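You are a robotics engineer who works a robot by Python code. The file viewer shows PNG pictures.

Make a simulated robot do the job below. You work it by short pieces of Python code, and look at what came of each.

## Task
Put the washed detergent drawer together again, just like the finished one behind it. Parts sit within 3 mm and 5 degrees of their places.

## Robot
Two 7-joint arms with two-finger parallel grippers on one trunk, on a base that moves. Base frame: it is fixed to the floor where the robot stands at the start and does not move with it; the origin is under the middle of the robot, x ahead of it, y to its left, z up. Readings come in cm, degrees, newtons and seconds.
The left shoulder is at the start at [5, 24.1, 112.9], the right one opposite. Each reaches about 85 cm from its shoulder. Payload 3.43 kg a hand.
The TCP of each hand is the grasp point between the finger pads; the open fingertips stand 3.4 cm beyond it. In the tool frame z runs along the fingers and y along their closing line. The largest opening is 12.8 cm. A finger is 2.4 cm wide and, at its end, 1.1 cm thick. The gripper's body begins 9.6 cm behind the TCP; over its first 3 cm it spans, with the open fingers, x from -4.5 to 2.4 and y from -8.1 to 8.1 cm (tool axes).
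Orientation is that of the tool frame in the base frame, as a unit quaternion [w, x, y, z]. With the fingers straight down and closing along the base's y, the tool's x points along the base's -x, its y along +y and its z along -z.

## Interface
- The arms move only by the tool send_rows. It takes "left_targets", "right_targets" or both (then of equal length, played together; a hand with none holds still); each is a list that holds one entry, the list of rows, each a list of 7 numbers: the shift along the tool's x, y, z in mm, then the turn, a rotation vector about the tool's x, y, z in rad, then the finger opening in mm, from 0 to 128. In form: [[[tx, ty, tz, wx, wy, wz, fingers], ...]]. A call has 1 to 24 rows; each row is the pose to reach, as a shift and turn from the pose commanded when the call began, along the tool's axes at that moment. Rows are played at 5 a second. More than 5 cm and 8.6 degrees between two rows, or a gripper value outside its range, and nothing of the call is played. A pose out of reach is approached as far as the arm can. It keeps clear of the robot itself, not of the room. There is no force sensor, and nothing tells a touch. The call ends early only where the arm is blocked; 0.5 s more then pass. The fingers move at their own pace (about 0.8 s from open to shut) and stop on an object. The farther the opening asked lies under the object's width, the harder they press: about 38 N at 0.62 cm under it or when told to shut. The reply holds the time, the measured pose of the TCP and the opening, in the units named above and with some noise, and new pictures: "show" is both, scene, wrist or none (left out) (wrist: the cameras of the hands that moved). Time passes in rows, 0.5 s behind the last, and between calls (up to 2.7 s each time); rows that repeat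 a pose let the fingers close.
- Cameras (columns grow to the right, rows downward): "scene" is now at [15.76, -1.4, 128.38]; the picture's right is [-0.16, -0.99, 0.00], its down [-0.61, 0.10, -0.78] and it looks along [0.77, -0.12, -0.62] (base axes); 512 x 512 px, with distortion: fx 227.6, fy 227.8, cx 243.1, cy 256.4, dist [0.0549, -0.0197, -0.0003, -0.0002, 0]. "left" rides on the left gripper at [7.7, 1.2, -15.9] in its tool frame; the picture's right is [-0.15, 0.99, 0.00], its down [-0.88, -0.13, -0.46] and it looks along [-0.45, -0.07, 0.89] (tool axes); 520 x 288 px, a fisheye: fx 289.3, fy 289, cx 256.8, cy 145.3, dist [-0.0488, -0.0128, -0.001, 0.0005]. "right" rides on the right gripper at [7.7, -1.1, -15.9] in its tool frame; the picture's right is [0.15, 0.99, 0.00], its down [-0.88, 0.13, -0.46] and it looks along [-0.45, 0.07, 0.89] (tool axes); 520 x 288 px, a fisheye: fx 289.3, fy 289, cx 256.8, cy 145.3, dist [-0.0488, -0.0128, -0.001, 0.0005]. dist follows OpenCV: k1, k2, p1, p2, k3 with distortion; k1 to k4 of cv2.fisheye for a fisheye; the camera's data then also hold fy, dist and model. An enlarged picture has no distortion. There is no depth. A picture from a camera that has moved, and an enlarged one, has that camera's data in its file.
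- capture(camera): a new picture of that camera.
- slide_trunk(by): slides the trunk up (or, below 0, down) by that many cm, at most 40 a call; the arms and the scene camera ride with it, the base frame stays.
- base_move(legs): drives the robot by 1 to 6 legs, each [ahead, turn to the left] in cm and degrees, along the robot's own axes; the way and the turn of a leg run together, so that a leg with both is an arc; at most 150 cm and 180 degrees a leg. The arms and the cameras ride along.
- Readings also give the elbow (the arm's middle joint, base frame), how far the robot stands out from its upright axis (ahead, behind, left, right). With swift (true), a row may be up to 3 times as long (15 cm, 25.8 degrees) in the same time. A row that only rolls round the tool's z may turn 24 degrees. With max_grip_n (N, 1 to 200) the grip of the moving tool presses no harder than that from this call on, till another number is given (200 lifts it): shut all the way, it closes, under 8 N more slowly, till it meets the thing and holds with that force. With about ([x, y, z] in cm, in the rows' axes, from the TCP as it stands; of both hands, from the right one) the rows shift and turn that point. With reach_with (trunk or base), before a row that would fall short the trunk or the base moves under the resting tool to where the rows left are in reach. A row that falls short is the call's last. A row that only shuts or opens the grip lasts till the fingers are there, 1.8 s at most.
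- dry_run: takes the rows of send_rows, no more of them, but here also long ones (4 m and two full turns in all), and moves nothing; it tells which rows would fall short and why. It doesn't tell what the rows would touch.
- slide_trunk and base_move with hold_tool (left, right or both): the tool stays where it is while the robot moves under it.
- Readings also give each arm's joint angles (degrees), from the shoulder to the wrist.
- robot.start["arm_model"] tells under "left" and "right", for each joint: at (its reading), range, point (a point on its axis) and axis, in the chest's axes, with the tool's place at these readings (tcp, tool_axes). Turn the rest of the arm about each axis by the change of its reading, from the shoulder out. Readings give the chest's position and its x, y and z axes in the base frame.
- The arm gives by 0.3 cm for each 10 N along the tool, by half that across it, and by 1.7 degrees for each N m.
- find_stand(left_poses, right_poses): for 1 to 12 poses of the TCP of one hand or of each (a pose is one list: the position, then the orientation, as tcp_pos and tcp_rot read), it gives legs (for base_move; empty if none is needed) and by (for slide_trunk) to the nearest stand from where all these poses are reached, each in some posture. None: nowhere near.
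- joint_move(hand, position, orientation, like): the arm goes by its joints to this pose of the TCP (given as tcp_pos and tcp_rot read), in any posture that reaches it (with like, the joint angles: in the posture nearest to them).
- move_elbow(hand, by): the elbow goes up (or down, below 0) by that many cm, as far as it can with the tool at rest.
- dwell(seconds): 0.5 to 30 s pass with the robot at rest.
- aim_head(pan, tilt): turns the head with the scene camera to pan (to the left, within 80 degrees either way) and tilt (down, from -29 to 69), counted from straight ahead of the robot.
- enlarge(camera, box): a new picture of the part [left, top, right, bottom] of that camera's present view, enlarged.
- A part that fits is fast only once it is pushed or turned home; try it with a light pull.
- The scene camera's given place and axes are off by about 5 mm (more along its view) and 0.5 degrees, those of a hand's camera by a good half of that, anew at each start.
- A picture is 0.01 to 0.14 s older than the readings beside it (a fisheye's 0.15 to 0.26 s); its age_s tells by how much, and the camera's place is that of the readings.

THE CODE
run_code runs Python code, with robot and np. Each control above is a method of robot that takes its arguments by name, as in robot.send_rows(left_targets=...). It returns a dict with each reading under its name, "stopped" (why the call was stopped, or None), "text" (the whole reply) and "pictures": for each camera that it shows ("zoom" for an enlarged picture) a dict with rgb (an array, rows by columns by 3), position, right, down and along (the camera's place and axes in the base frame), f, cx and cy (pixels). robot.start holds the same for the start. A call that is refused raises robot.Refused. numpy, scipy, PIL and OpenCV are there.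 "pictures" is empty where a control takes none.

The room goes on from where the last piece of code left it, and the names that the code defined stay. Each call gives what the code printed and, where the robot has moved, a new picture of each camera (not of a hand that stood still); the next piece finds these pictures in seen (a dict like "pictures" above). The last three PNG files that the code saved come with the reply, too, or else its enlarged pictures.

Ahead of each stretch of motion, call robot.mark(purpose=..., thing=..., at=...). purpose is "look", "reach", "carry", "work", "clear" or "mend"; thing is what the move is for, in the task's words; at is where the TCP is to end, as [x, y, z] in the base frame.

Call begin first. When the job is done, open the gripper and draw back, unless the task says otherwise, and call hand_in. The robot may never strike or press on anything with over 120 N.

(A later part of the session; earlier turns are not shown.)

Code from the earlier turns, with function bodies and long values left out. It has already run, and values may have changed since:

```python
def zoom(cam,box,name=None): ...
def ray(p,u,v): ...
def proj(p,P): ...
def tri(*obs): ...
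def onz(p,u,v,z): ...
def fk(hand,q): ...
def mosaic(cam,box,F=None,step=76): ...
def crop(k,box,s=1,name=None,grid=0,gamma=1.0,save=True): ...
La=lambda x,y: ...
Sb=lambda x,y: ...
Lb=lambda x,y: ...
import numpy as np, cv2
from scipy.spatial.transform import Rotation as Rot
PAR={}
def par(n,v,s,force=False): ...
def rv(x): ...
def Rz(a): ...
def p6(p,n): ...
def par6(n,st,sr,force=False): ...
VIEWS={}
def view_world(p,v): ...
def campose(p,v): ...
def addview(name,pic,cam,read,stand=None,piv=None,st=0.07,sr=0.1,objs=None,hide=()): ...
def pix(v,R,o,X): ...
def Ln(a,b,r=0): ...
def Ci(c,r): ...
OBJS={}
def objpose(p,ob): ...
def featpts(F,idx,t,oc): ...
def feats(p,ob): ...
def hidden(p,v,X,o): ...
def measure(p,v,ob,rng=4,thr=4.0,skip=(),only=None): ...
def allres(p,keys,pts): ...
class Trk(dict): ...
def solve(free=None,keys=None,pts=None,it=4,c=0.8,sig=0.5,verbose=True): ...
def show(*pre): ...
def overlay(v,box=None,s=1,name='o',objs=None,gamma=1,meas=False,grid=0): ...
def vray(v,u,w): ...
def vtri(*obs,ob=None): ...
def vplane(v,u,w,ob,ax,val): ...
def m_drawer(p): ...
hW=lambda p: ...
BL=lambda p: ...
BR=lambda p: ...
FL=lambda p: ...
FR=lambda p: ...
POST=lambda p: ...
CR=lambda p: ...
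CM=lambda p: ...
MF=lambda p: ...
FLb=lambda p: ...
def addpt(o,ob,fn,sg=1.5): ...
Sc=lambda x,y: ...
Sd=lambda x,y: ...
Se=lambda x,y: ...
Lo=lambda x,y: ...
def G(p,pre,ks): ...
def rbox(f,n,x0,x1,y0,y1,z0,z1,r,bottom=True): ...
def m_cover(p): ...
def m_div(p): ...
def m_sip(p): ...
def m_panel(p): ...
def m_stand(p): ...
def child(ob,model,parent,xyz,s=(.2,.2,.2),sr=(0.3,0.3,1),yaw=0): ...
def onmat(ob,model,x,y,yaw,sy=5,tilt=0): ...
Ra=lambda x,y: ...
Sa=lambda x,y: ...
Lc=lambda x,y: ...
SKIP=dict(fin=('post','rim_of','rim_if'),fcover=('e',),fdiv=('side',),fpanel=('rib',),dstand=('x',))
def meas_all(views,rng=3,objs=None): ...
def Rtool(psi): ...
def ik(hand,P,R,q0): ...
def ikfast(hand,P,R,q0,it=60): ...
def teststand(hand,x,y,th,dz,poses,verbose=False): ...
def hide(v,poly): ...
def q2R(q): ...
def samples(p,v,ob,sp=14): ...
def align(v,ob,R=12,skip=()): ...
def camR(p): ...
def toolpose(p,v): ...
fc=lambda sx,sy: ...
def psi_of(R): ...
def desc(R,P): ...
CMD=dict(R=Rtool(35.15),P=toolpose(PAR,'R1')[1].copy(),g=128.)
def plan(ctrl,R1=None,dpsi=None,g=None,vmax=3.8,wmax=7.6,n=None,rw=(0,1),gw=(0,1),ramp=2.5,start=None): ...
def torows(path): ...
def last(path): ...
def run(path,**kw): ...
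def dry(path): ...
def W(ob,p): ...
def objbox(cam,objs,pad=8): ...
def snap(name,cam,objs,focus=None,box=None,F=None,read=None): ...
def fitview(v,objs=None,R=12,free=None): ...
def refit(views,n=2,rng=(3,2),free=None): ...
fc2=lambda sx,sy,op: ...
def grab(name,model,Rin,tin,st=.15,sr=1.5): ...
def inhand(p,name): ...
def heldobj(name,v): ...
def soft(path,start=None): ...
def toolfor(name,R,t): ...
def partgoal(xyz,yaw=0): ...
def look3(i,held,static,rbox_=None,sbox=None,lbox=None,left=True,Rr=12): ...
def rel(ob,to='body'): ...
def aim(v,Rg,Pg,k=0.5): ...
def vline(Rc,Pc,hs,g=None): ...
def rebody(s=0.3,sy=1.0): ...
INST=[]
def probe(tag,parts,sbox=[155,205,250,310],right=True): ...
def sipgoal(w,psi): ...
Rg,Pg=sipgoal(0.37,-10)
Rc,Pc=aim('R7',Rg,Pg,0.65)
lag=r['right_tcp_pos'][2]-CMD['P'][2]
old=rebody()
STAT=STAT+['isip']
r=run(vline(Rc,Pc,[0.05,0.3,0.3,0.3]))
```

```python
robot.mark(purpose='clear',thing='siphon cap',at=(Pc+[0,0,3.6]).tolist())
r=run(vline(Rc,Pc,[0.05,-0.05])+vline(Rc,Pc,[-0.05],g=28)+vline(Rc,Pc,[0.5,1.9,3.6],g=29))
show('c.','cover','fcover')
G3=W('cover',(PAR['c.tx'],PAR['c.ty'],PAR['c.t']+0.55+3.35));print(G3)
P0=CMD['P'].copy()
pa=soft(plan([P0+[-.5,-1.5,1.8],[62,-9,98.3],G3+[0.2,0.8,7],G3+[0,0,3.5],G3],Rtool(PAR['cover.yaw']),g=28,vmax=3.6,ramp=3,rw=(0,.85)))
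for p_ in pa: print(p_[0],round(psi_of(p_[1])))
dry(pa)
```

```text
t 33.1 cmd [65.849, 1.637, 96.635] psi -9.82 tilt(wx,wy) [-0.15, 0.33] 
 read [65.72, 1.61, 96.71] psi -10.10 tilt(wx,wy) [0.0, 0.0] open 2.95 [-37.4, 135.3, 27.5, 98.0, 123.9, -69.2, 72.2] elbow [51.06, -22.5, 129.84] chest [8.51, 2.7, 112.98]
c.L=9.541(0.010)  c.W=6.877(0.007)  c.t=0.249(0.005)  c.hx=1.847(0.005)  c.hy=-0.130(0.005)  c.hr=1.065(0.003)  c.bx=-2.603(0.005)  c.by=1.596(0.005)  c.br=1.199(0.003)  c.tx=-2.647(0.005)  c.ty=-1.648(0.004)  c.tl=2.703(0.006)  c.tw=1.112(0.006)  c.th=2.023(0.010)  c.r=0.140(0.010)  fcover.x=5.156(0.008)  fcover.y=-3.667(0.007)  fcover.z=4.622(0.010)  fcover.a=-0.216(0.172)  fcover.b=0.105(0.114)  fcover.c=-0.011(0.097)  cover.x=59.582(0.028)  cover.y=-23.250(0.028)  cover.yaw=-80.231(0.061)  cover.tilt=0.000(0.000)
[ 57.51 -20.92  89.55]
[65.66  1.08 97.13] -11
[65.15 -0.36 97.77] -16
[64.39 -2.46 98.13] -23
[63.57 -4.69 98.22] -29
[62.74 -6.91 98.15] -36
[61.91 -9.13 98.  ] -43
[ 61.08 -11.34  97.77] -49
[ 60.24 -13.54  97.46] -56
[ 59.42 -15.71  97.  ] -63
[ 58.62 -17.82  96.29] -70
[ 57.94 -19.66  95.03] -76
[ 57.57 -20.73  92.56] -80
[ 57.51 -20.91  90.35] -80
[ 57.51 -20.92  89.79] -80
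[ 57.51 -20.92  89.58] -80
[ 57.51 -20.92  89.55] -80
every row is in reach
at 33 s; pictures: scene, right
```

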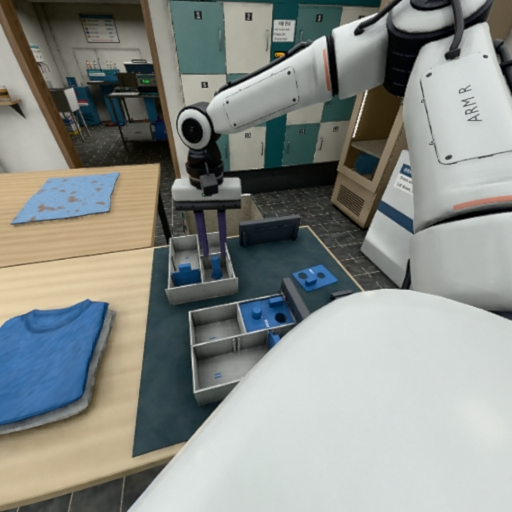

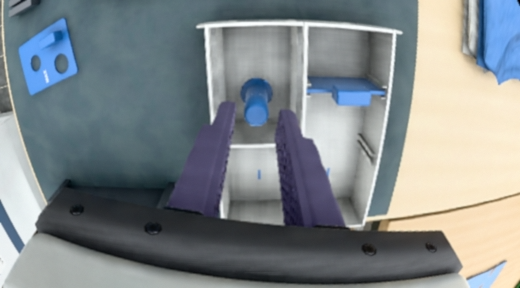

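```python
pa+=[(pa[-1][0],pa[-1][1],0.)]
robot.mark(purpose='reach',thing='softener cover',at=G3.tolist())
r=run(pa,max_grip_n=35)
```

```text
t 37.2 cmd [57.509, -20.921, 89.548] psi -80.23 tilt(wx,wy) [-0.0, -0.0] 
 read [57.55, -21.02, 89.48] psi -80.02 tilt(wx,wy) [0.34, -0.13] open 1.06 [21.4, 123.0, -43.8, 124.9, 107.7, -58.6, 126.7] elbow [38.5, -38.3, 128.22] chest [8.51, 2.7, 112.98]
at 37 s; pictures: scene, right
```

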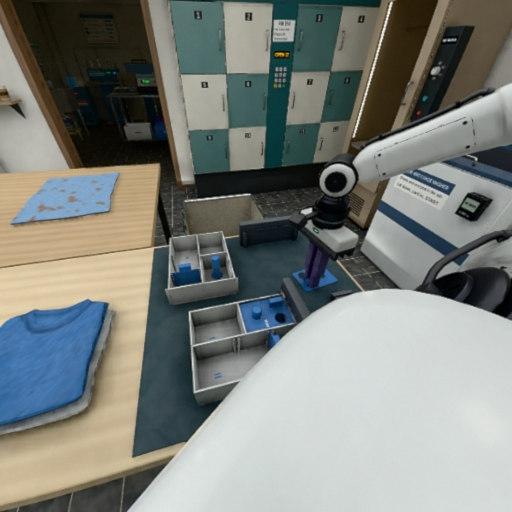

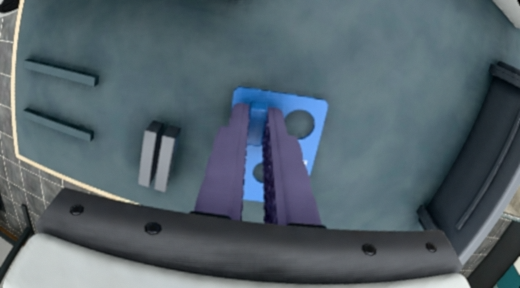

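```python
old=rebody();SKIP['isip']=()
grab('cover','cover',Rtool(0).T,-Rtool(0).T@np.array([-2.647,-1.63,4.15]),st=.2,sr=1.5)
STAT=[o for o in STAT if o!='cover']
snap('R9','right',STAT,box=[205,55,519,228],F=1100.);ho=heldobj('cover','R9');VIEWS['R9']['objs'].append(ho);SKIP[ho]=('tab',)
snap('S9','scene',STAT+[ho],box=[155,205,345,310]);snap('L9','left',STAT+[ho],box=[0,40,80,190])
fitview('R9',[ho],R=8);fitview('S9',['body',ho],R=8);fitview('L9',['body'],R=7)
refit(['R9','S9','L9'])
show('n_R9','h_cover','zm','panel');print('tool',desc(*toolpose(PAR,'R9')));print('cmd',desc(CMD['R'],CMD['P']))
rel('idiv');rel('isip');rel('fsip','fin');rel('body',old);R,t=objpose(PAR,ho);print(t,np.degrees(Rot.from_matrix(R).as_euler('xyz')),W('cover',(0,0,0)))
print('tip above plate top',(inhand(PAR,'cover')[0]@[-2.647,-1.63,PAR['c.t']]+inhand(PAR,'cover')[1]))
overlay('R9',objs=[ho],s=2,name='a',meas=True);overlay('S9',objs=[ho,'body','idiv','isip'],s=2,name='b')
```

```text
R9 [205, 55, 519, 228] (1627, 1967, 3)
S9 [155, 205, 345, 310] (752, 1200, 3)
L9 [0, 40, 80, 190] (894, 634, 3)
hcover@R9 [0.0, 2.0, 0.56] 116; 
body [0.0, -2.0, 0.65] 301; hcover@R9 [-4.0, -2.0, 0.6] 78; 
body [-2.0, -1.0, 0.52] 123; 
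R9/hcover@R9:105:0.18 S9/body:274:0.16 S9/hcover@R9:62:0.11 L9/body:120:0.24 R9/panel:95:0.58 S9/fin:85:0.08 S9/fcover:29:0.18 S9/fsip:22:0.36 S9/fpanel:29:0.21 S9/panel:103:0.21 S9/idiv:53:0.27 S9/isip:51:0.35 L9/fin:38:0.18 L9/fcover:3:0.17 L9/panel:9:0.33 L9/idiv:35:0.21 L9/isip:24:0.52
zm=85.388(0.069)  panel.x=77.033(0.028)  panel.y=-16.691(0.025)  panel.yaw=-180.079(0.049)  panel.tilt=0.000(0.000)  h_cover.x=0.052(0.021)  h_cover.y=0.006(0.024)  h_cover.z=-0.144(0.069)  h_cover.a=0.038(0.197)  h_cover.b=-0.146(0.108)  h_cover.c=-0.013(0.091)  n_R9.x=0.061(0.032)  n_R9.y=0.069(0.033)  n_R9.z=-0.076(0.024)  n_R9.a=0.041(0.042)  n_R9.b=-0.069(0.052)  n_R9.c=-0.028(0.043)
tool [57.5, -20.996, 89.435] psi -80.18 tilt(wx,wy) [0.27, -0.06]
cmd [57.509, -20.921, 89.548] psi -80.23 tilt(wx,wy) [-0.0, -0.0]
idiv in body [5.524, 3.634, 0.389] rot [-0.11, 0.09, -0.03]
isip in body [7.004, -3.799, 0.432] rot [-0.08, -0.31, -0.0]
fsip in fin [6.984, -3.793, 0.367] rot [0.0, 0.0, 0.0]
body in body3 [0.137, -0.036, 0.0] rot [0.0, 0.0, 0.17]
[ 59.56 -23.27  85.43] [  0.07   0.11 -80.16] [ 59.55 -23.27  85.39]
tip above plate top [0.04 0.   3.76]
a box 69 585 527 1094 s 2
b box 66 184 1154 611 s 1.287
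at 37 s; pictures: a.png, b.png
```

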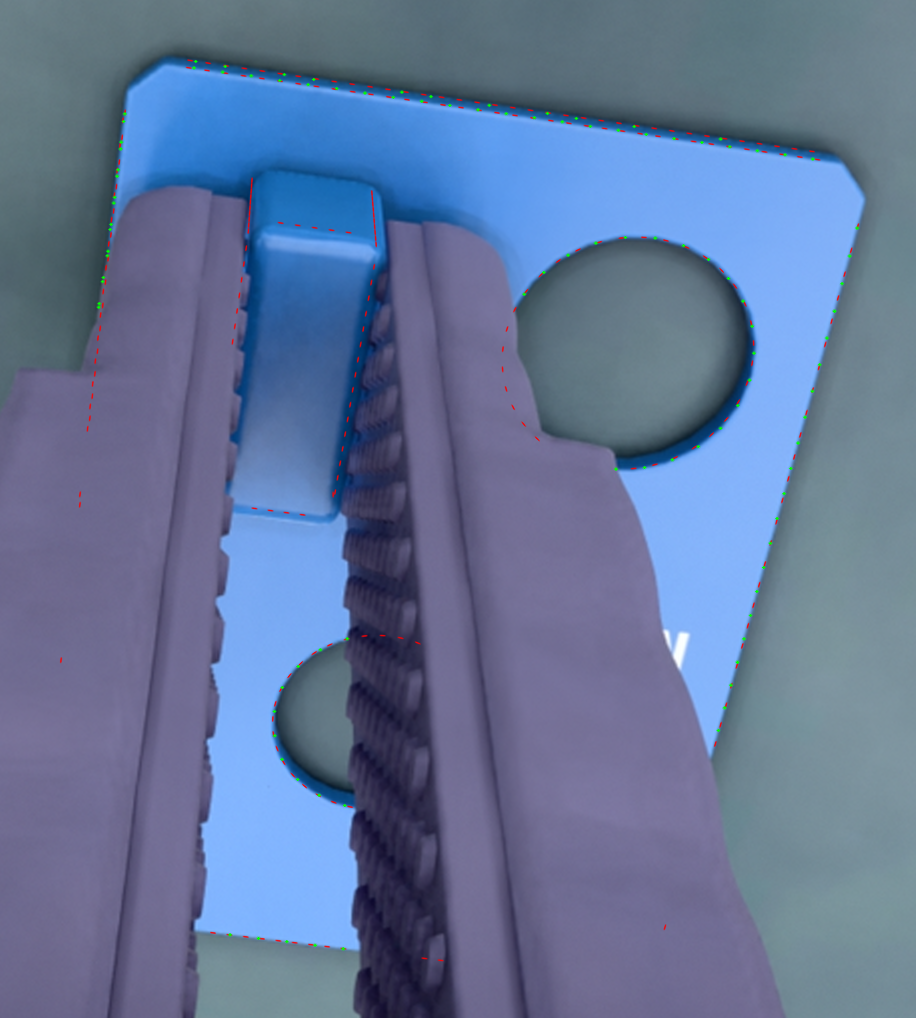

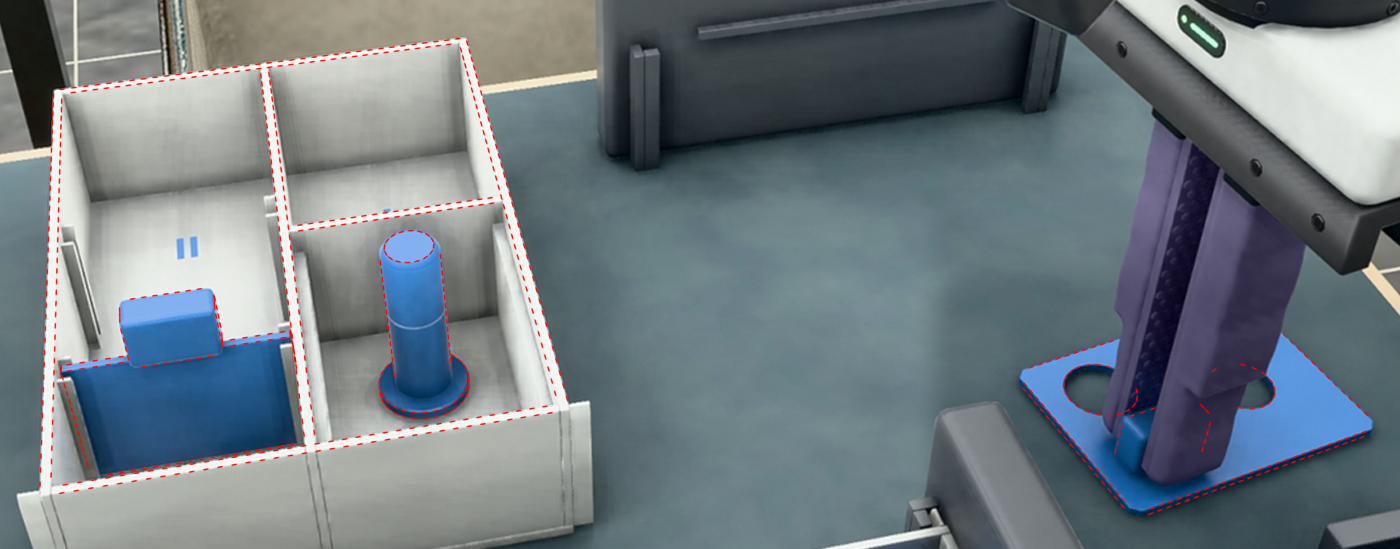

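```python
COVER_AT=(5.155,-3.675,4.62)
Rg,Pg=toolfor('cover',*partgoal(COVER_AT));print(desc(Rg,Pg))
P0=CMD['P'].copy();pre=Pg+[0,0,2.5]
pa=soft(plan([P0+[0,0,3],P0+[.4,1.5,7.5],[59.6,-12,98.6],pre+[-.2,-2,2.4],pre+[0,0,1.6],pre],Rg,vmax=3.4,ramp=3,rw=(0.08,.9)))
pa+=[pa[-1]]
for p_ in pa: print(p_[0],round(psi_of(p_[1])))
print(robot.dry_run(right_targets=[torows(pa)])['text'])
robot.mark(purpose='carry',thing='softener cover',at=Pg.tolist())
r=run(pa)
```

```text
[61.528, 0.089, 94.014] psi -0.62 tilt(wx,wy) [0.04, 0.15]
[ 57.51 -20.9   90.36] -80
[ 57.59 -20.62  92.49] -78
[ 57.75 -19.99  94.33] -71
[ 58.02 -18.84  95.92] -64
[ 58.4  -17.25  97.04] -57
[ 58.81 -15.42  97.73] -50
[ 59.21 -13.5   98.14] -43
[ 59.61 -11.56  98.39] -36
[59.98 -9.59 98.57] -29
[60.34 -7.62 98.68] -22
[60.68 -5.64 98.73] -15
[61.   -3.65 98.69] -8
[61.3  -1.67 98.49] -2
[61.52 -0.02 97.29] -1
[61.52  0.06 96.75] -1
[61.53  0.08 96.55] -1
[61.53  0.09 96.51] -1
[61.53  0.09 96.51] -1
every row is in reach
t 40.9 cmd [61.528, 0.089, 96.514] psi -0.62 tilt(wx,wy) [0.04, 0.15] 
 read [61.45, 0.36, 96.39] psi -0.80 tilt(wx,wy) [-0.11, 0.23] open 1.06 [-31.4, 130.9, 26.3, 109.0, 120.3, -69.4, 69.6] elbow [49.77, -25.62, 129.52] chest [8.59, 2.7, 112.83]
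at 41 s; pictures: scene, right
```

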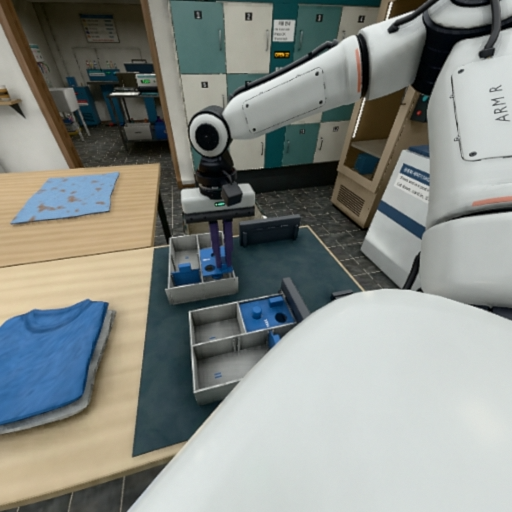

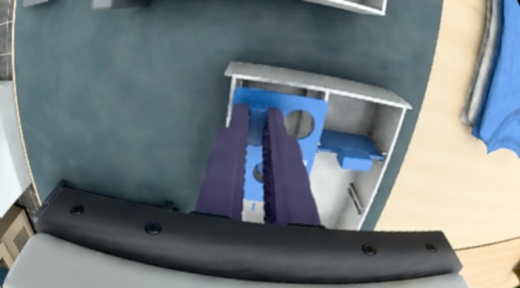

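```python
def look4(i,held,static,rbox_=None,sbox=None,lbox=None,skip=(),Rr=12):
    v='R%d'%i;ho=heldobj(held,v);hs=ho+'s';par6('e%d'%i,.06,0,True)
    OBJS[hs]=dict(model=OBJS[ho]['model'],posefn=lambda p:(lambda R,t:(R,t+p6(p,'e%d'%i)[1]))(*objpose(p,ho)))
    SKIP[ho]=SKIP[hs]=skip
    snap(v,'right',static+[ho],focus=['body'],box=rbox_,F=1100.);snap('S%d'%i,'scene',static+[hs],box=sbox or [155,205,250,310]);snap('L%d'%i,'left',static+[ho],box=lbox or [0,40,80,190])
    vs=[v,'S%d'%i,'L%d'%i]
    for w in vs: fitview(w,['body',hs if w[0]=='S' else ho],R=Rr if w[0]=='R' else 7 if w[0]=='S' else 5)
    refit(vs)
    show('n_'+v+'.','e%d'%i);Rt,Pt=toolpose(PAR,v);print('tool',desc(Rt,Pt));print('cmd ',desc(CMD['R'],CMD['P']))
    show('h_'+held);rel(ho);rel(hs)
    return vs,ho,hs
vs,ho,hs=look4(10,'cover',STAT,rbox_=[210,0,425,228],skip=('tab',))
overlay('R10',objs=['body',ho],s=2,name='a',gamma=1.2);overlay('S10',objs=['body',hs],s=2.6,name='b');overlay('L10',objs=['body',ho,'isip'],s=2.2,name='c',gamma=1.4)
```

```text
R10 [210, 0, 425, 228] (1182, 1114, 3)
S10 [155, 205, 250, 310] (686, 656, 3)
L10 [0, 40, 80, 190] (894, 634, 3)
body [4.0, -6.0, 0.61] 135; hcover@R10 [-1.0, 0.0, 0.45] 124; 
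body [0.0, 0.0, 0.7] 249; hcover@R10s [2.0, -3.0, 0.62] 87; 
body [-1.0, -2.0, 0.55] 102; hcover@R10 [-5.0, -1.0, 0.63] 67; 
R10/body:129:0.12 R10/hcover@R10:119:0.15 S10/body:238:0.19 S10/hcover@R10s:83:0.17 L10/body:104:0.12 L10/hcover@R10:66:0.28 R10/fin:41:0.29 R10/idiv:62:0.28 S10/fin:56:0.10 S10/fsip:5:0.45 S10/panel:48:0.20 S10/idiv:54:0.27 S10/isip:16:0.17 L10/fin:41:0.11 L10/fcover:3:0.17 L10/panel:9:0.35 L10/idiv:35:0.19 L10/isip:5:0.32
e10.x=-0.051(0.040)  e10.y=0.001(0.008)  e10.z=0.059(0.036)  e10.a=0.000(0.000)  e10.b=0.000(0.000)  e10.c=0.000(0.000)  n_R10.x=0.086(0.021)  n_R10.y=-0.068(0.021)  n_R10.z=0.058(0.019)  n_R10.a=0.006(0.053)  n_R10.b=0.006(0.043)  n_R10.c=-0.076(0.032)
tool [61.623, 0.066, 96.449] psi -0.75 tilt(wx,wy) [-0.08, 0.21]
cmd  [61.528, 0.089, 96.514] psi -0.62 tilt(wx,wy) [0.04, 0.15]
h_cover.x=0.040(0.020)  h_cover.y=0.008(0.020)  h_cover.z=-0.130(0.067)  h_cover.a=0.065(0.103)  h_cover.b=-0.210(0.070)  h_cover.c=0.020(0.068)
hcover@R10 in body [5.28, -3.728, 7.048] rot [-0.15, -0.0, -0.15]
hcover@R10s in body [5.229, -3.727, 7.107] rot [-0.15, -0.0, -0.15]
a box 52 451 899 1089 s 1.654
b box 85 148 555 560 s 2.6
c box 29 256 528 757 s 2.2
at 41 s; pictures: a.png, b.png, c.png
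```

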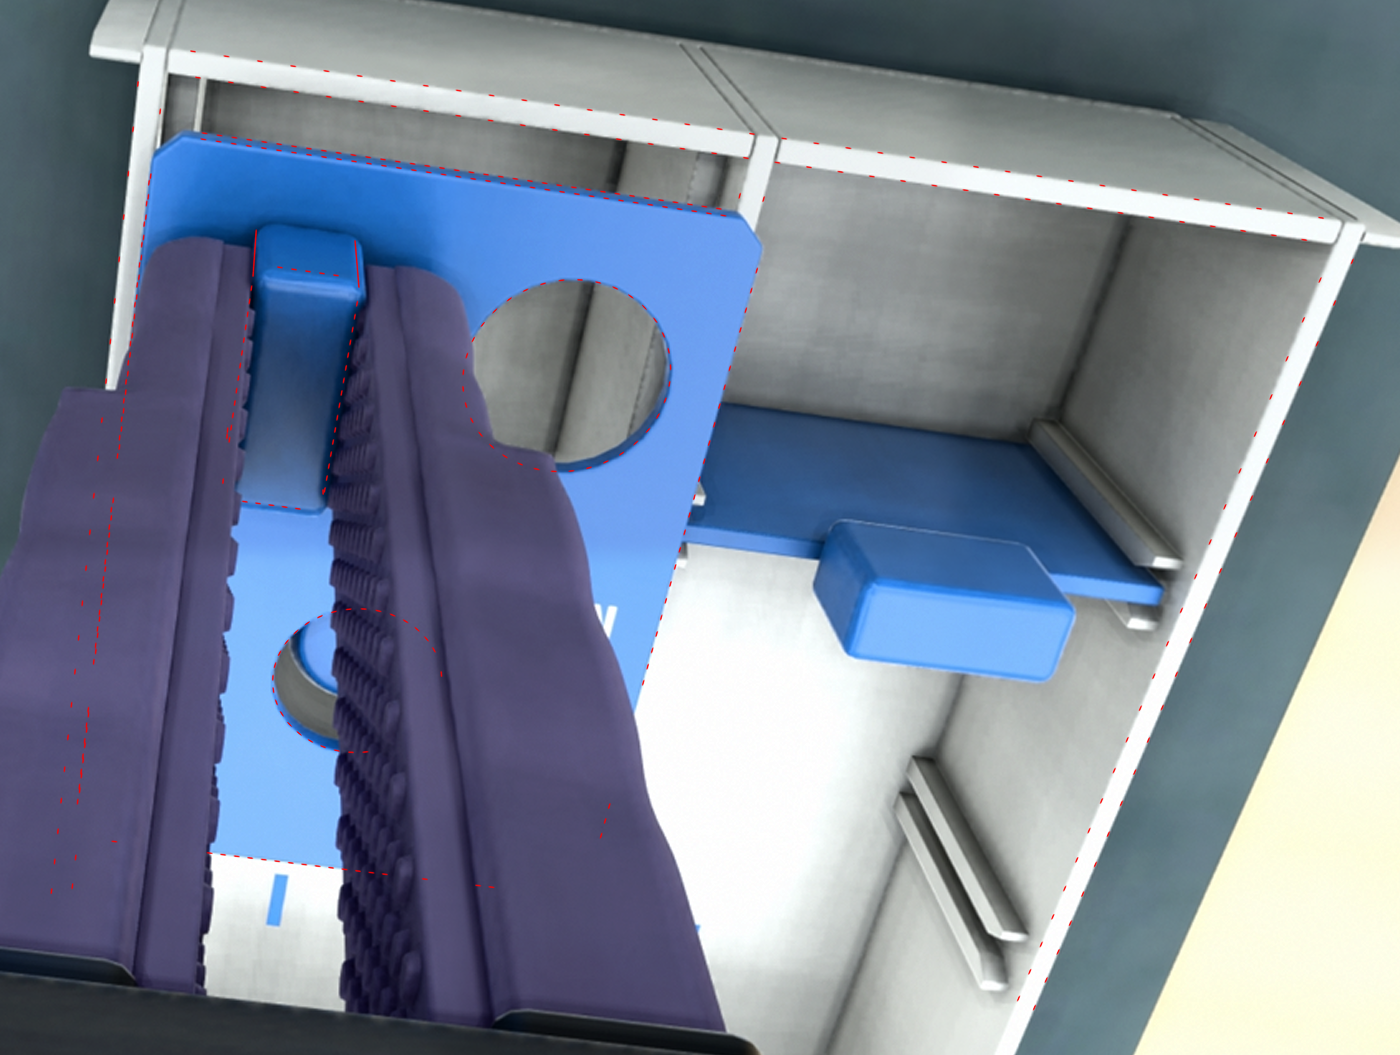

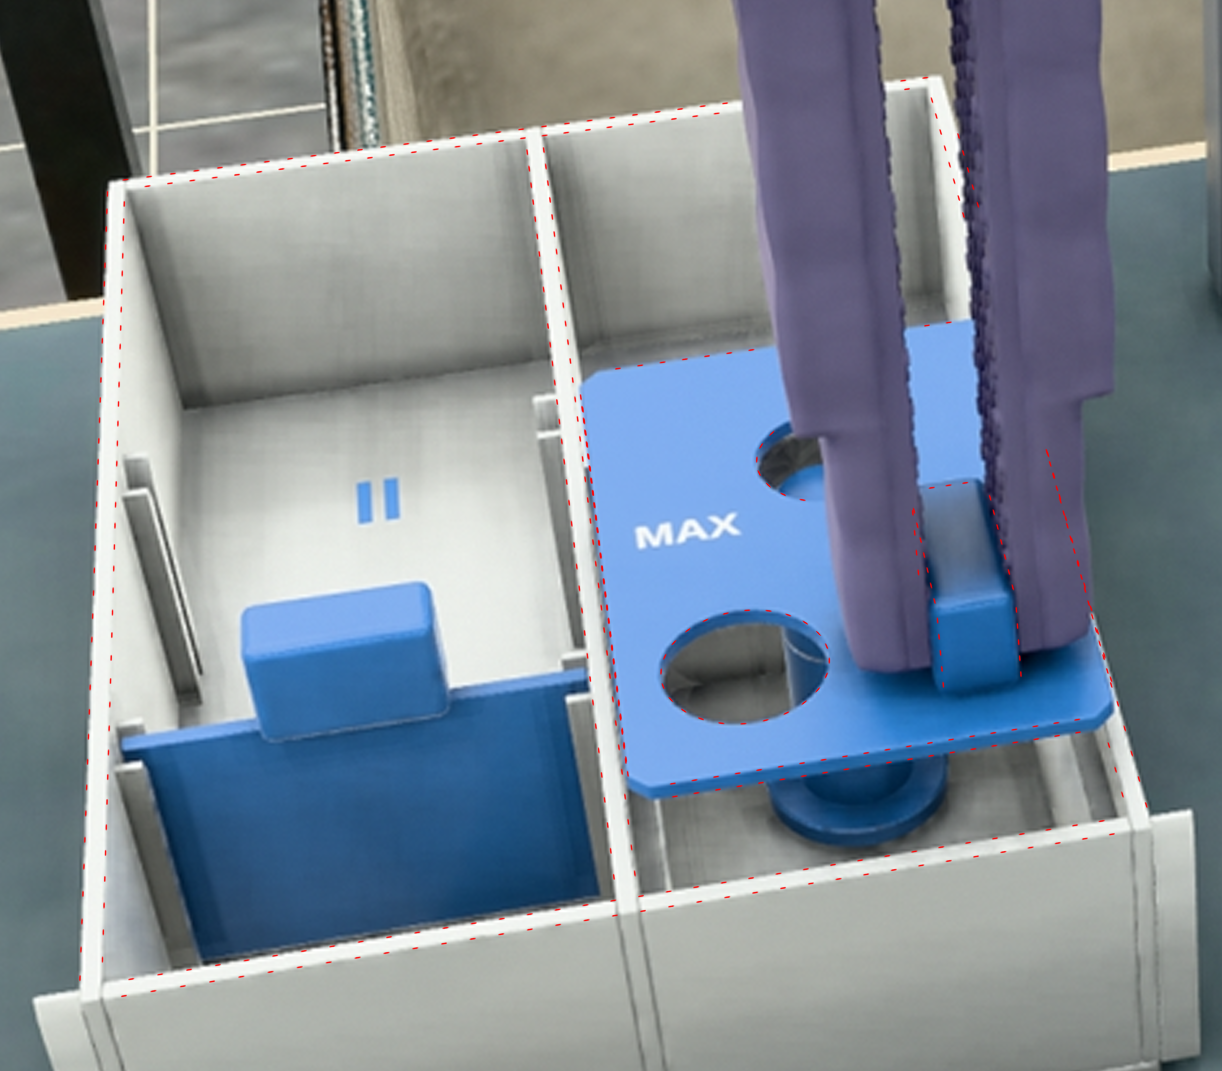

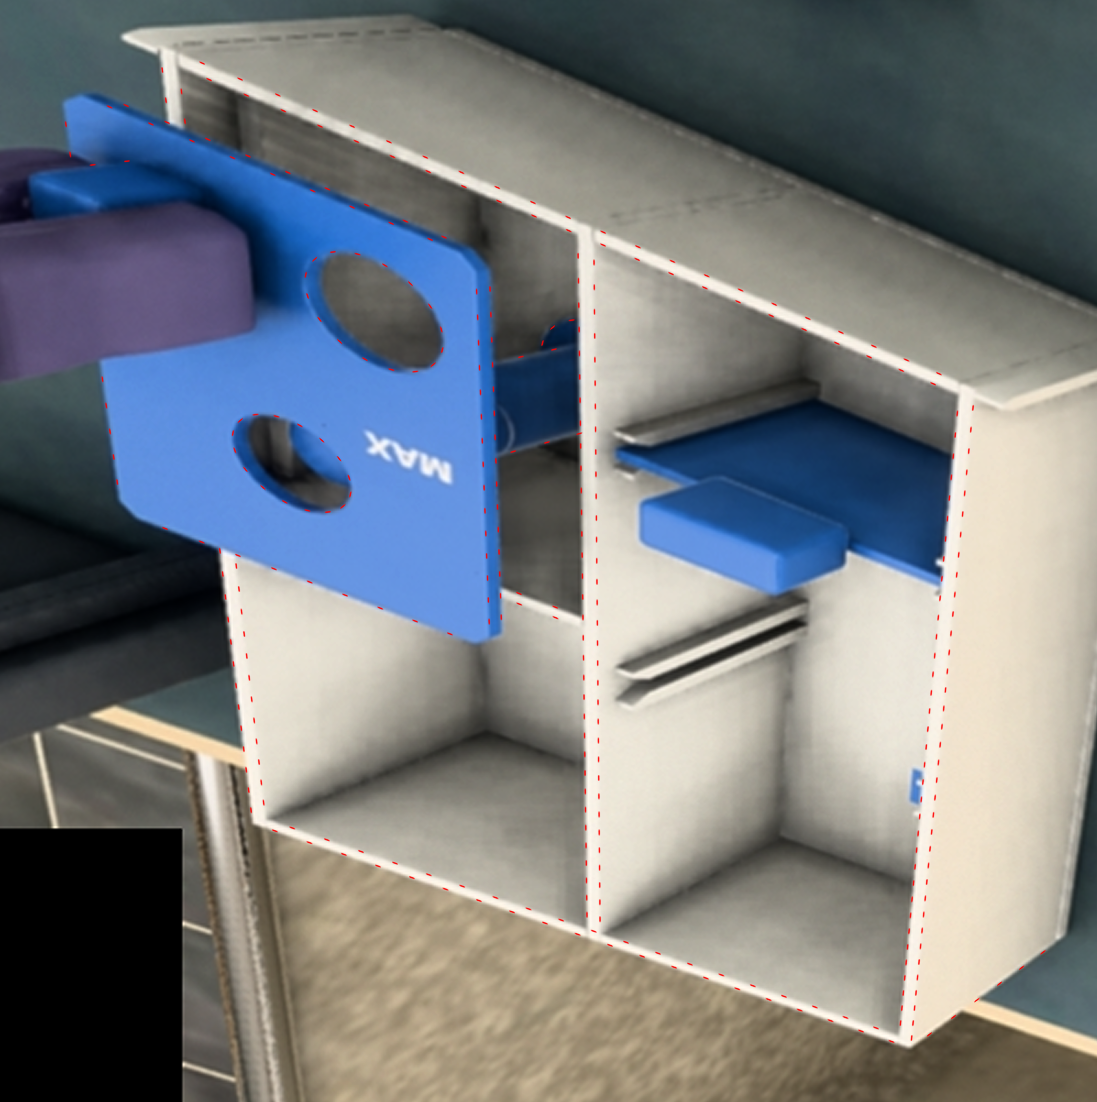

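```python
Rg,Pg=toolfor('cover',*partgoal(COVER_AT));Rc,Pc=aim('R10',Rg,Pg,0.65);print(desc(Rc,Pc),Pc-CMD['P'])
robot.mark(purpose='carry',thing='softener cover',at=Pg.tolist())
r=run(vline(Rc,Pc,[2.35,2.1,1.75,1.35,1.12,1.05,1.05]))
vs,ho,hs=look4(11,'cover',STAT,rbox_=[210,0,425,228],skip=('tab',))
overlay('R11',objs=['body',ho],s=2,name='a',gamma=1.2);overlay('S11',objs=['body',hs],s=2.6,name='b')
```

```text
following error [0.094, -0.023, -0.065] [-0.12, 0.06, -0.13]
[61.441, 0.118, 94.059] psi -0.51 tilt(wx,wy) [0.15, 0.17] [-0.09  0.03 -2.46]
t 42.4 cmd [61.441, 0.118, 95.109] psi -0.51 tilt(wx,wy) [0.15, 0.17] 
 read [61.4, 0.17, 95.15] psi -0.80 tilt(wx,wy) [-0.11, 0.23] open 1.06 [-33.0, 130.9, 25.7, 109.7, 118.9, -67.3, 70.3] elbow [50.09, -25.47, 129.27] chest [8.6, 2.7, 112.83]
R11 [210, 0, 425, 228] (1182, 1114, 3)
S11 [155, 205, 250, 310] (686, 656, 3)
L11 [0, 40, 80, 190] (894, 634, 3)
body [2.0, -1.0, 0.57] 140; hcover@R11 [0.0, 0.0, 0.42] 119; 
body [0.0, 0.0, 0.71] 257; hcover@R11s [2.0, 0.0, 0.67] 87; 
body [-1.0, -2.0, 0.54] 98; hcover@R11 [-5.0, -3.0, 0.66] 62; 
R11/body:141:0.11 R11/hcover@R11:117:0.32 S11/body:242:0.15 S11/hcover@R11s:83:0.13 L11/body:97:0.21 L11/hcover@R11:56:0.19 R11/fin:40:0.30 R11/idiv:65:0.29 R11/isip:8:0.82 S11/fin:55:0.09 S11/fsip:5:0.26 S11/panel:44:0.19 S11/idiv:54:0.22 S11/isip:8:0.37 L11/fin:39:0.18 L11/fcover:3:0.15 L11/panel:10:0.25 L11/idiv:35:0.18 L11/isip:11:0.41
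e11.x=-0.063(0.038)  e11.y=-0.010(0.007)  e11.z=-0.022(0.035)  e11.a=0.000(0.000)  e11.b=0.000(0.000)  e11.c=0.000(0.000)  n_R11.x=-0.007(0.019)  n_R11.y=-0.056(0.019)  n_R11.z=0.064(0.017)  n_R11.a=-0.020(0.048)  n_R11.b=0.085(0.040)  n_R11.c=-0.059(0.031)
tool [61.551, 0.098, 95.07] psi -0.78 tilt(wx,wy) [-0.16, 0.17]
cmd  [61.441, 0.118, 95.109] psi -0.51 tilt(wx,wy) [0.15, 0.17]
h_cover.x=0.038(0.019)  h_cover.y=0.003(0.019)  h_cover.z=-0.127(0.067)  h_cover.a=0.031(0.082)  h_cover.b=-0.215(0.059)  h_cover.c=0.029(0.061)
hcover@R11 in body [5.214, -3.712, 5.675] rot [-0.19, -0.04, -0.19]
hcover@R11s in body [5.151, -3.723, 5.653] rot [-0.19, -0.04, -0.19]
a box 48 472 934 1097 s 1.581
b box 85 148 555 560 s 2.6
at 42 s; pictures: scene, right, a.png, b.png
```

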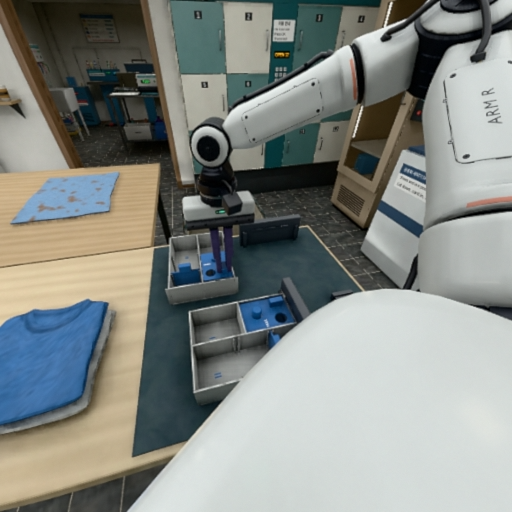

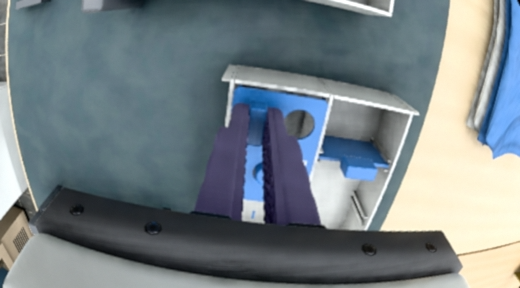

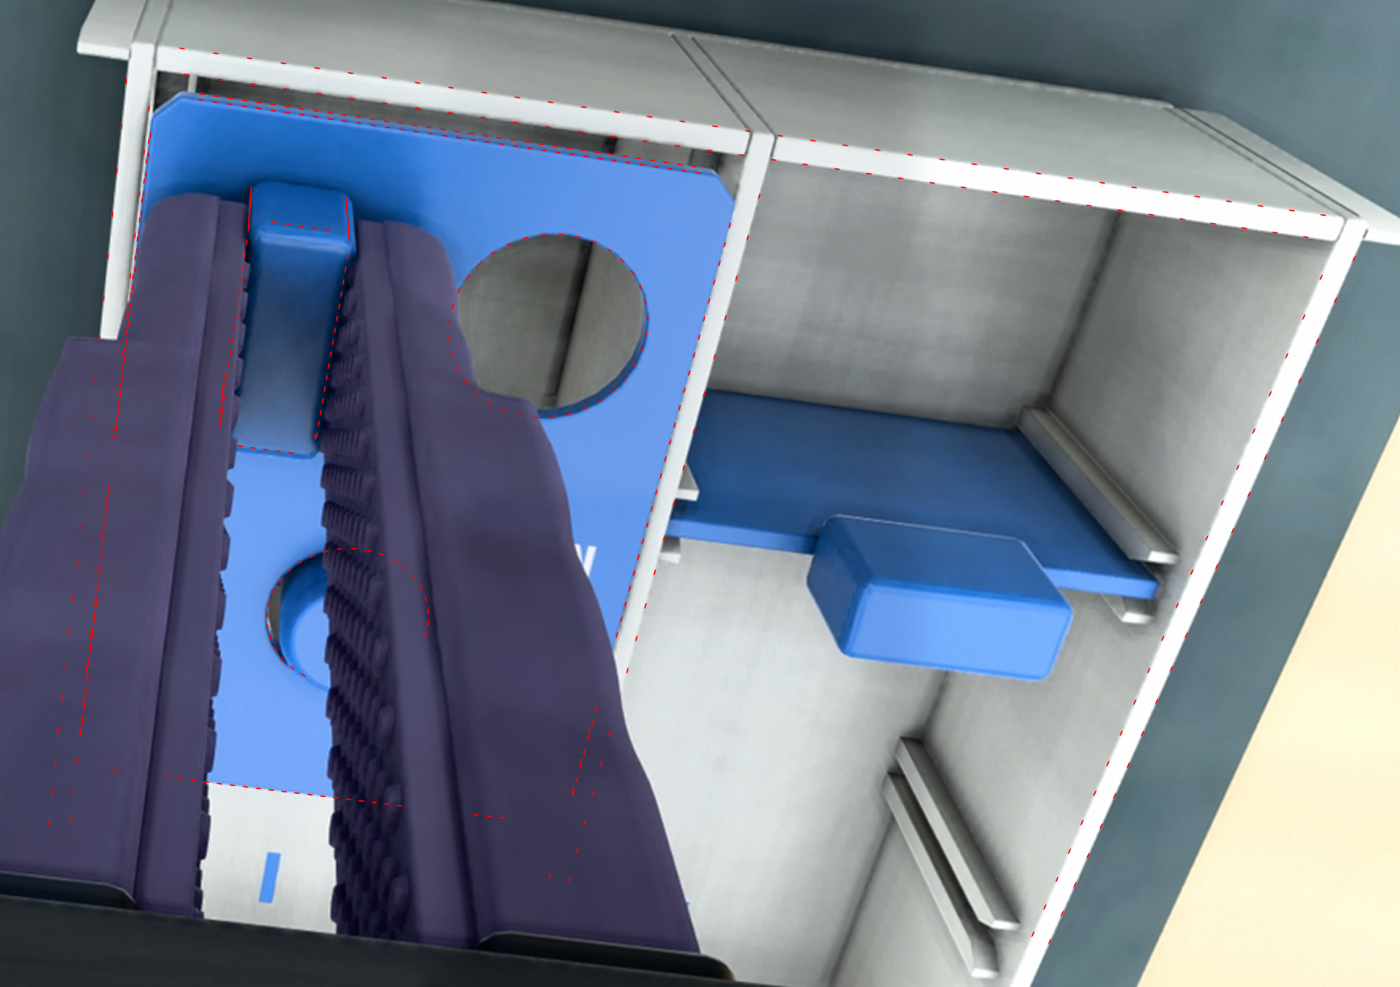

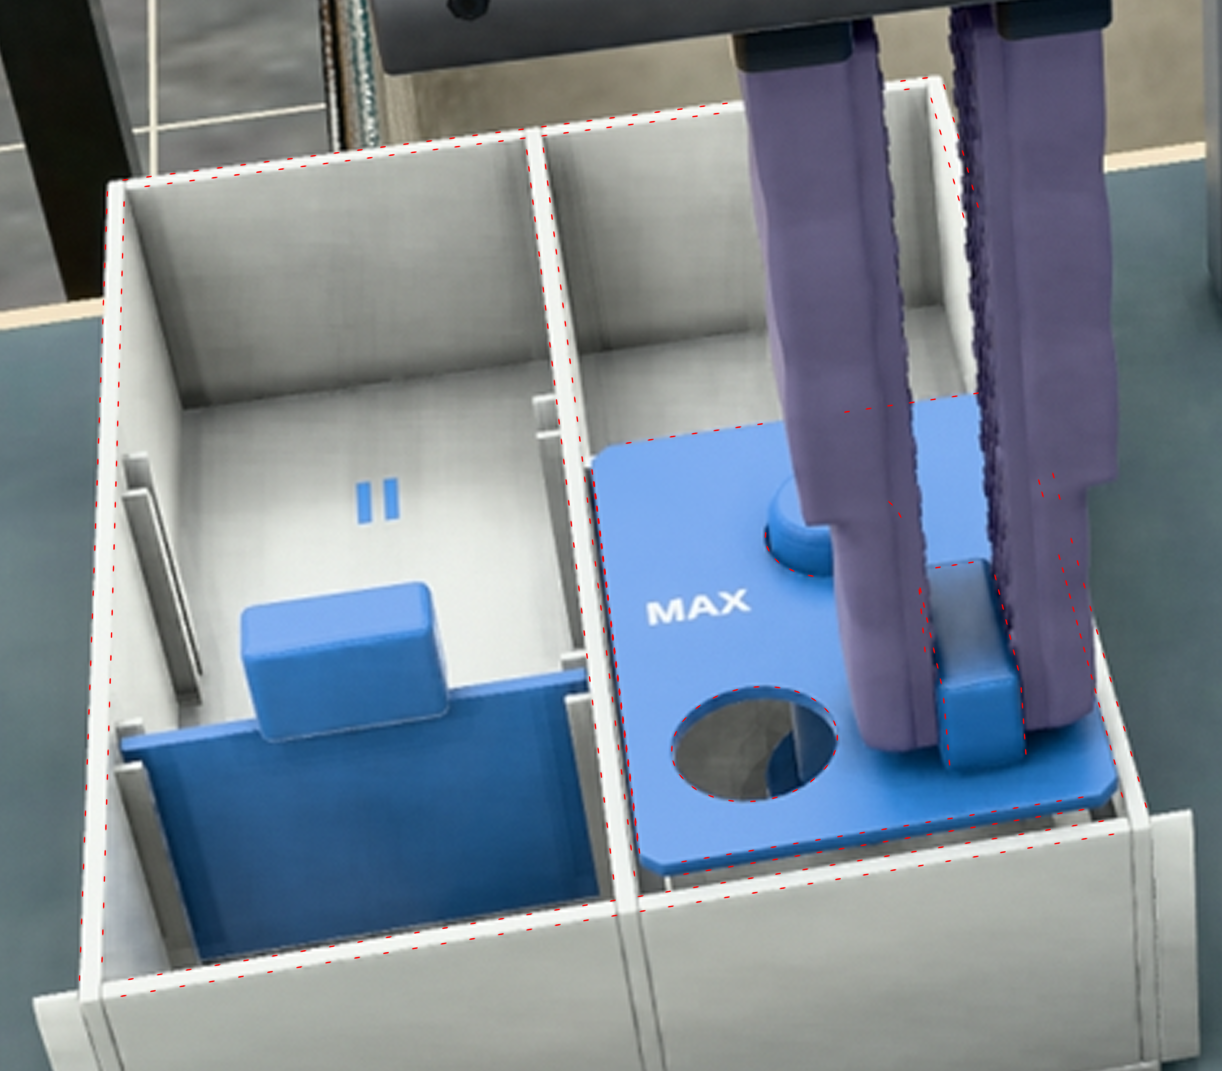

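```python
Pc=Pc+[-0.025,0.04,0]
robot.mark(purpose='work',thing='softener cover',at=Pg.tolist())
r=run(vline(Rc,Pc,[0.98,0.8,0.55,0.25,-0.05,-0.25,-0.3,-0.3]))
old=rebody()
child('icover','cover','body',COVER_AT,s=(.1,.1,.3),sr=(1,1,1));INST.append('icover');STAT=STAT+['icover'];SKIP['icover']=('e','tab')
vs,_=look3(12,None,STAT,rbox_=[210,0,435,228])
rel('icover');rel('fcover','fin');rel('body',old)
overlay('R12',objs=['body','icover'],s=2,name='a',gamma=1.2);overlay('S12',objs=['body','icover','isip'],s=2.6,name='b')
```

```text
t 44.3 cmd [61.416, 0.158, 93.759] psi -0.51 tilt(wx,wy) [0.15, 0.17] 
 read [61.47, 0.27, 94.07] psi -0.69 tilt(wx,wy) [0.12, 0.23] open 1.06 [-34.2, 130.8, 25.3, 110.0, 118.0, -65.7, 70.6] elbow [50.46, -25.38, 129.24] chest [8.55, 2.71, 112.83]
R12 [210, 0, 435, 228] (1240, 1183, 3)
S12 [155, 205, 250, 310] (686, 656, 3)
L12 [0, 40, 80, 190] (894, 634, 3)
body [3.0, 0.0, 0.56] 157; 
body [0.0, 0.0, 0.7] 284; 
body [0.0, 1.0, 0.59] 120; 
R12/body:155:0.19 S12/body:273:0.17 L12/body:120:0.17 R12/fin:43:0.39 R12/idiv:66:0.33 R12/isip:10:0.49 R12/icover:30:0.28 S12/fin:56:0.13 S12/fsip:5:0.51 S12/panel:44:0.19 S12/idiv:54:0.25 S12/isip:3:0.37 S12/icover:21:0.22 L12/fin:40:0.15 L12/fcover:3:0.07 L12/panel:9:0.31 L12/idiv:35:0.18 L12/isip:13:0.29 L12/icover:26:0.11
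n_R12.x=0.004(0.018)  n_R12.y=-0.024(0.018)  n_R12.z=-0.011(0.017)  n_R12.a=-0.103(0.045)  n_R12.b=0.033(0.041)  n_R12.c=-0.059(0.033)
tool [61.551, 0.14, 93.989] psi -0.74 tilt(wx,wy) [0.03, 0.2]
cmd  [61.416, 0.158, 93.759] psi -0.51 tilt(wx,wy) [0.15, 0.17]
icover in body [5.207, -3.648, 4.588] rot [0.87, -0.21, -0.26]
fcover in fin [5.159, -3.673, 4.626] rot [-0.22, 0.1, 0.0]
body in body4 [0.003, 0.004, 0.0] rot [0.0, 0.0, -0.03]
a box 35 521 953 1127 s 1.524
b box 85 148 555 560 s 2.6
at 44 s; pictures: scene, right, a.png, b.png
```

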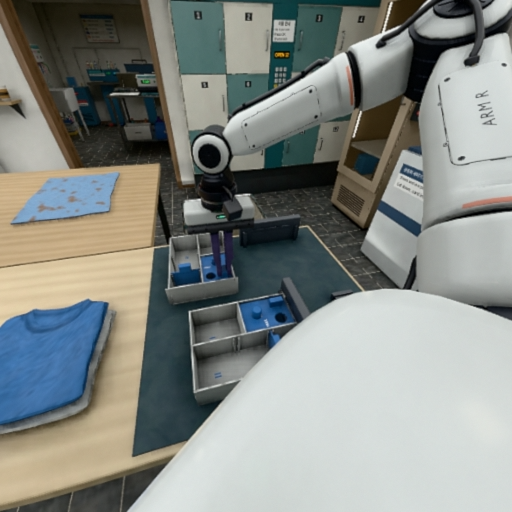

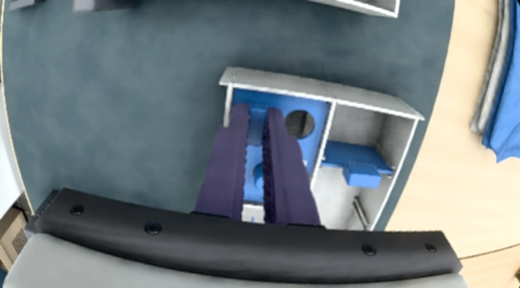

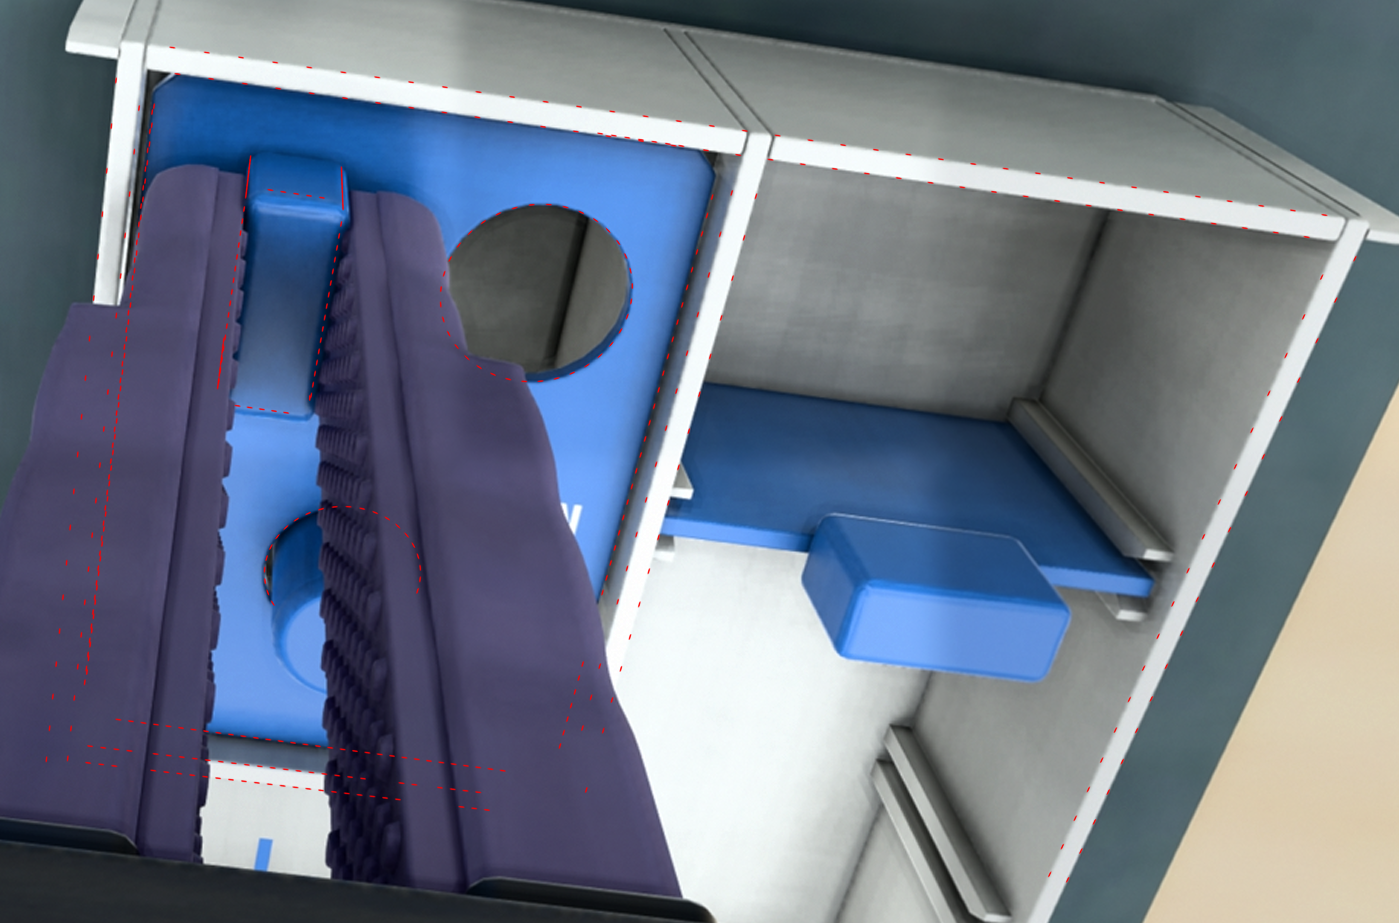

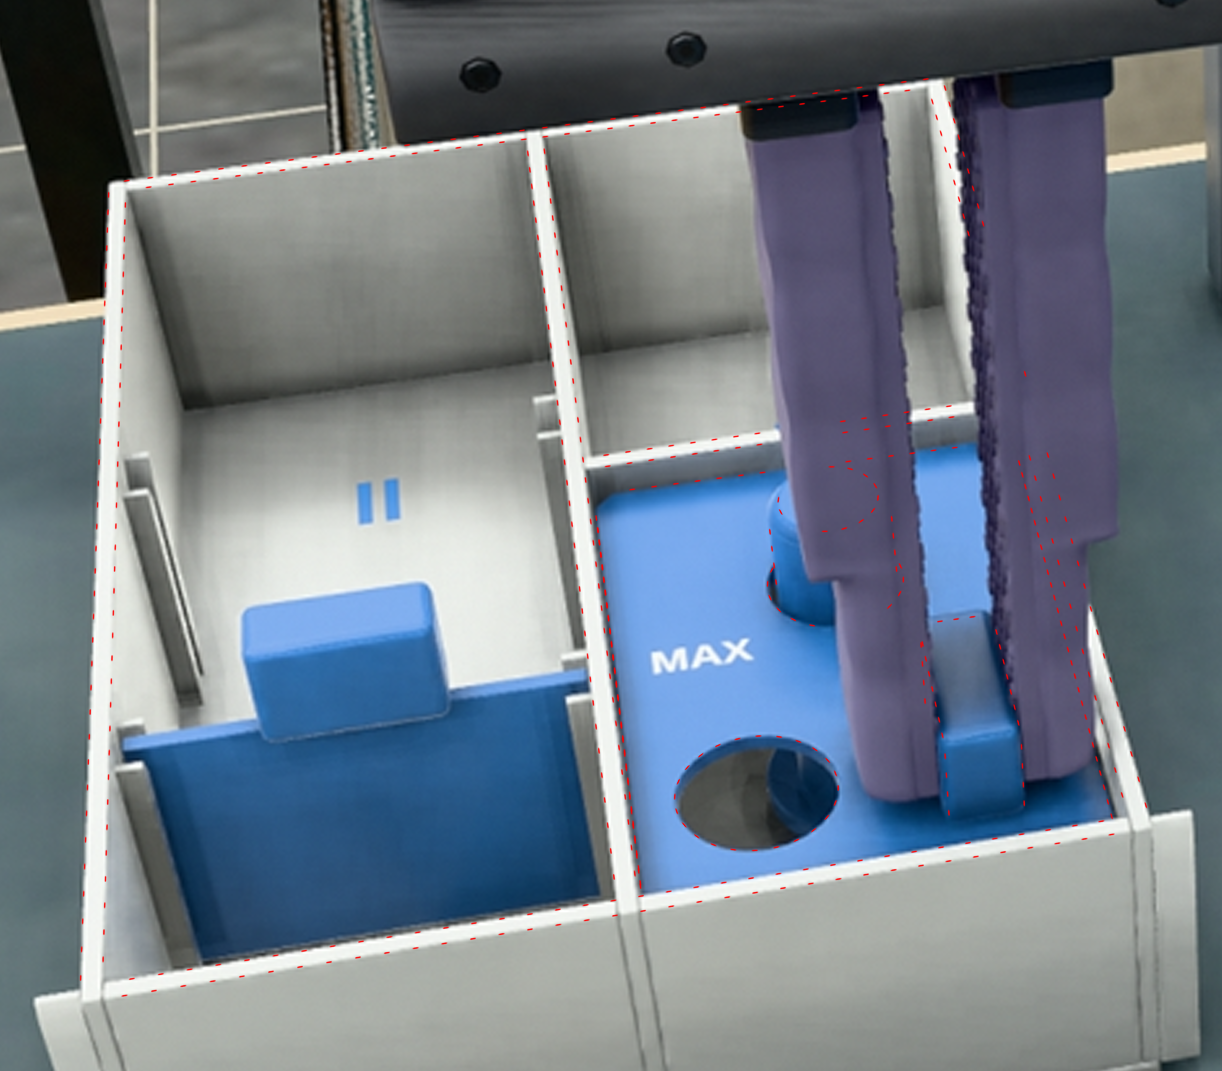

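```python
robot.mark(purpose='work',thing='softener cover',at=(Pc+[0,0,.2]).tolist())
r=run(vline(Rc,Pc,[0.05,0.22,0.22,0.22]))
probe('12p',['icover','idiv'])
```

```text
t 45.2 cmd [61.416, 0.158, 94.279] psi -0.51 tilt(wx,wy) [0.15, 0.17] 
 read [61.36, 0.26, 94.18] psi -0.57 tilt(wx,wy) [0.12, 0.23] open 1.06 [-33.7, 130.6, 25.3, 110.2, 118.1, -66.0, 70.6] elbow [50.26, -25.37, 129.39] chest [8.6, 2.7, 112.82]
S12p [155, 205, 250, 310] (686, 656, 3)
L12p [0, 40, 80, 190] (894, 634, 3)
R12p [205, 75, 425, 230] (794, 1034, 3)
pb [0.0, 0.0, 0.71] 273; p_icover [2.0, -4.0, 0.57] 23; p_idiv [0.0, 0.0, 0.71] 54; 
pb [-1.0, 1.0, 0.59] 120; p_icover [-8.0, 1.0, 0.63] 29; p_idiv [-1.0, 0.0, 0.66] 35; 
pb [-4.0, -5.0, 0.51] 161; p_icover [-7.0, -2.0, 0.44] 33; p_idiv [-4.0, -4.0, 0.63] 64; 
S12p/pb:264:0.16 S12p/p_icover:22:0.28 S12p/p_idiv:54:0.26 S12p/fin:56:0.09 S12p/fsip:5:0.53 S12p/panel:43:0.22 L12p/pb:121:0.13 L12p/p_icover:29:0.22 L12p/p_idiv:35:0.15 L12p/fin:42:0.10 L12p/fcover:3:0.15 L12p/panel:9:0.30 R12p/pb:159:0.18 R12p/p_icover:30:0.26 R12p/p_idiv:66:0.21
pb.x=0.003(0.013)  pb.y=-0.020(0.010)  pb.z=-0.003(0.015)  pb.a=-0.042(0.051)  pb.b=0.002(0.037)  pb.c=0.049(0.033)
p_icover in pb [5.189, -3.728, 4.785] rot [0.92, -0.32, -0.12]
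p_idiv in pb [5.529, 3.645, 0.387] rot [-0.06, 0.04, 0.04]
tool [61.531, 0.036, 94.198] psi -0.66 tilt(wx,wy) [0.08, 0.23]
a box 85 147 555 560 s 2.2
b box 73 257 527 756 s 2.2
c box 47 88 957 707 s 1
at 45 s; pictures: scene, a.png, b.png, c.png
```

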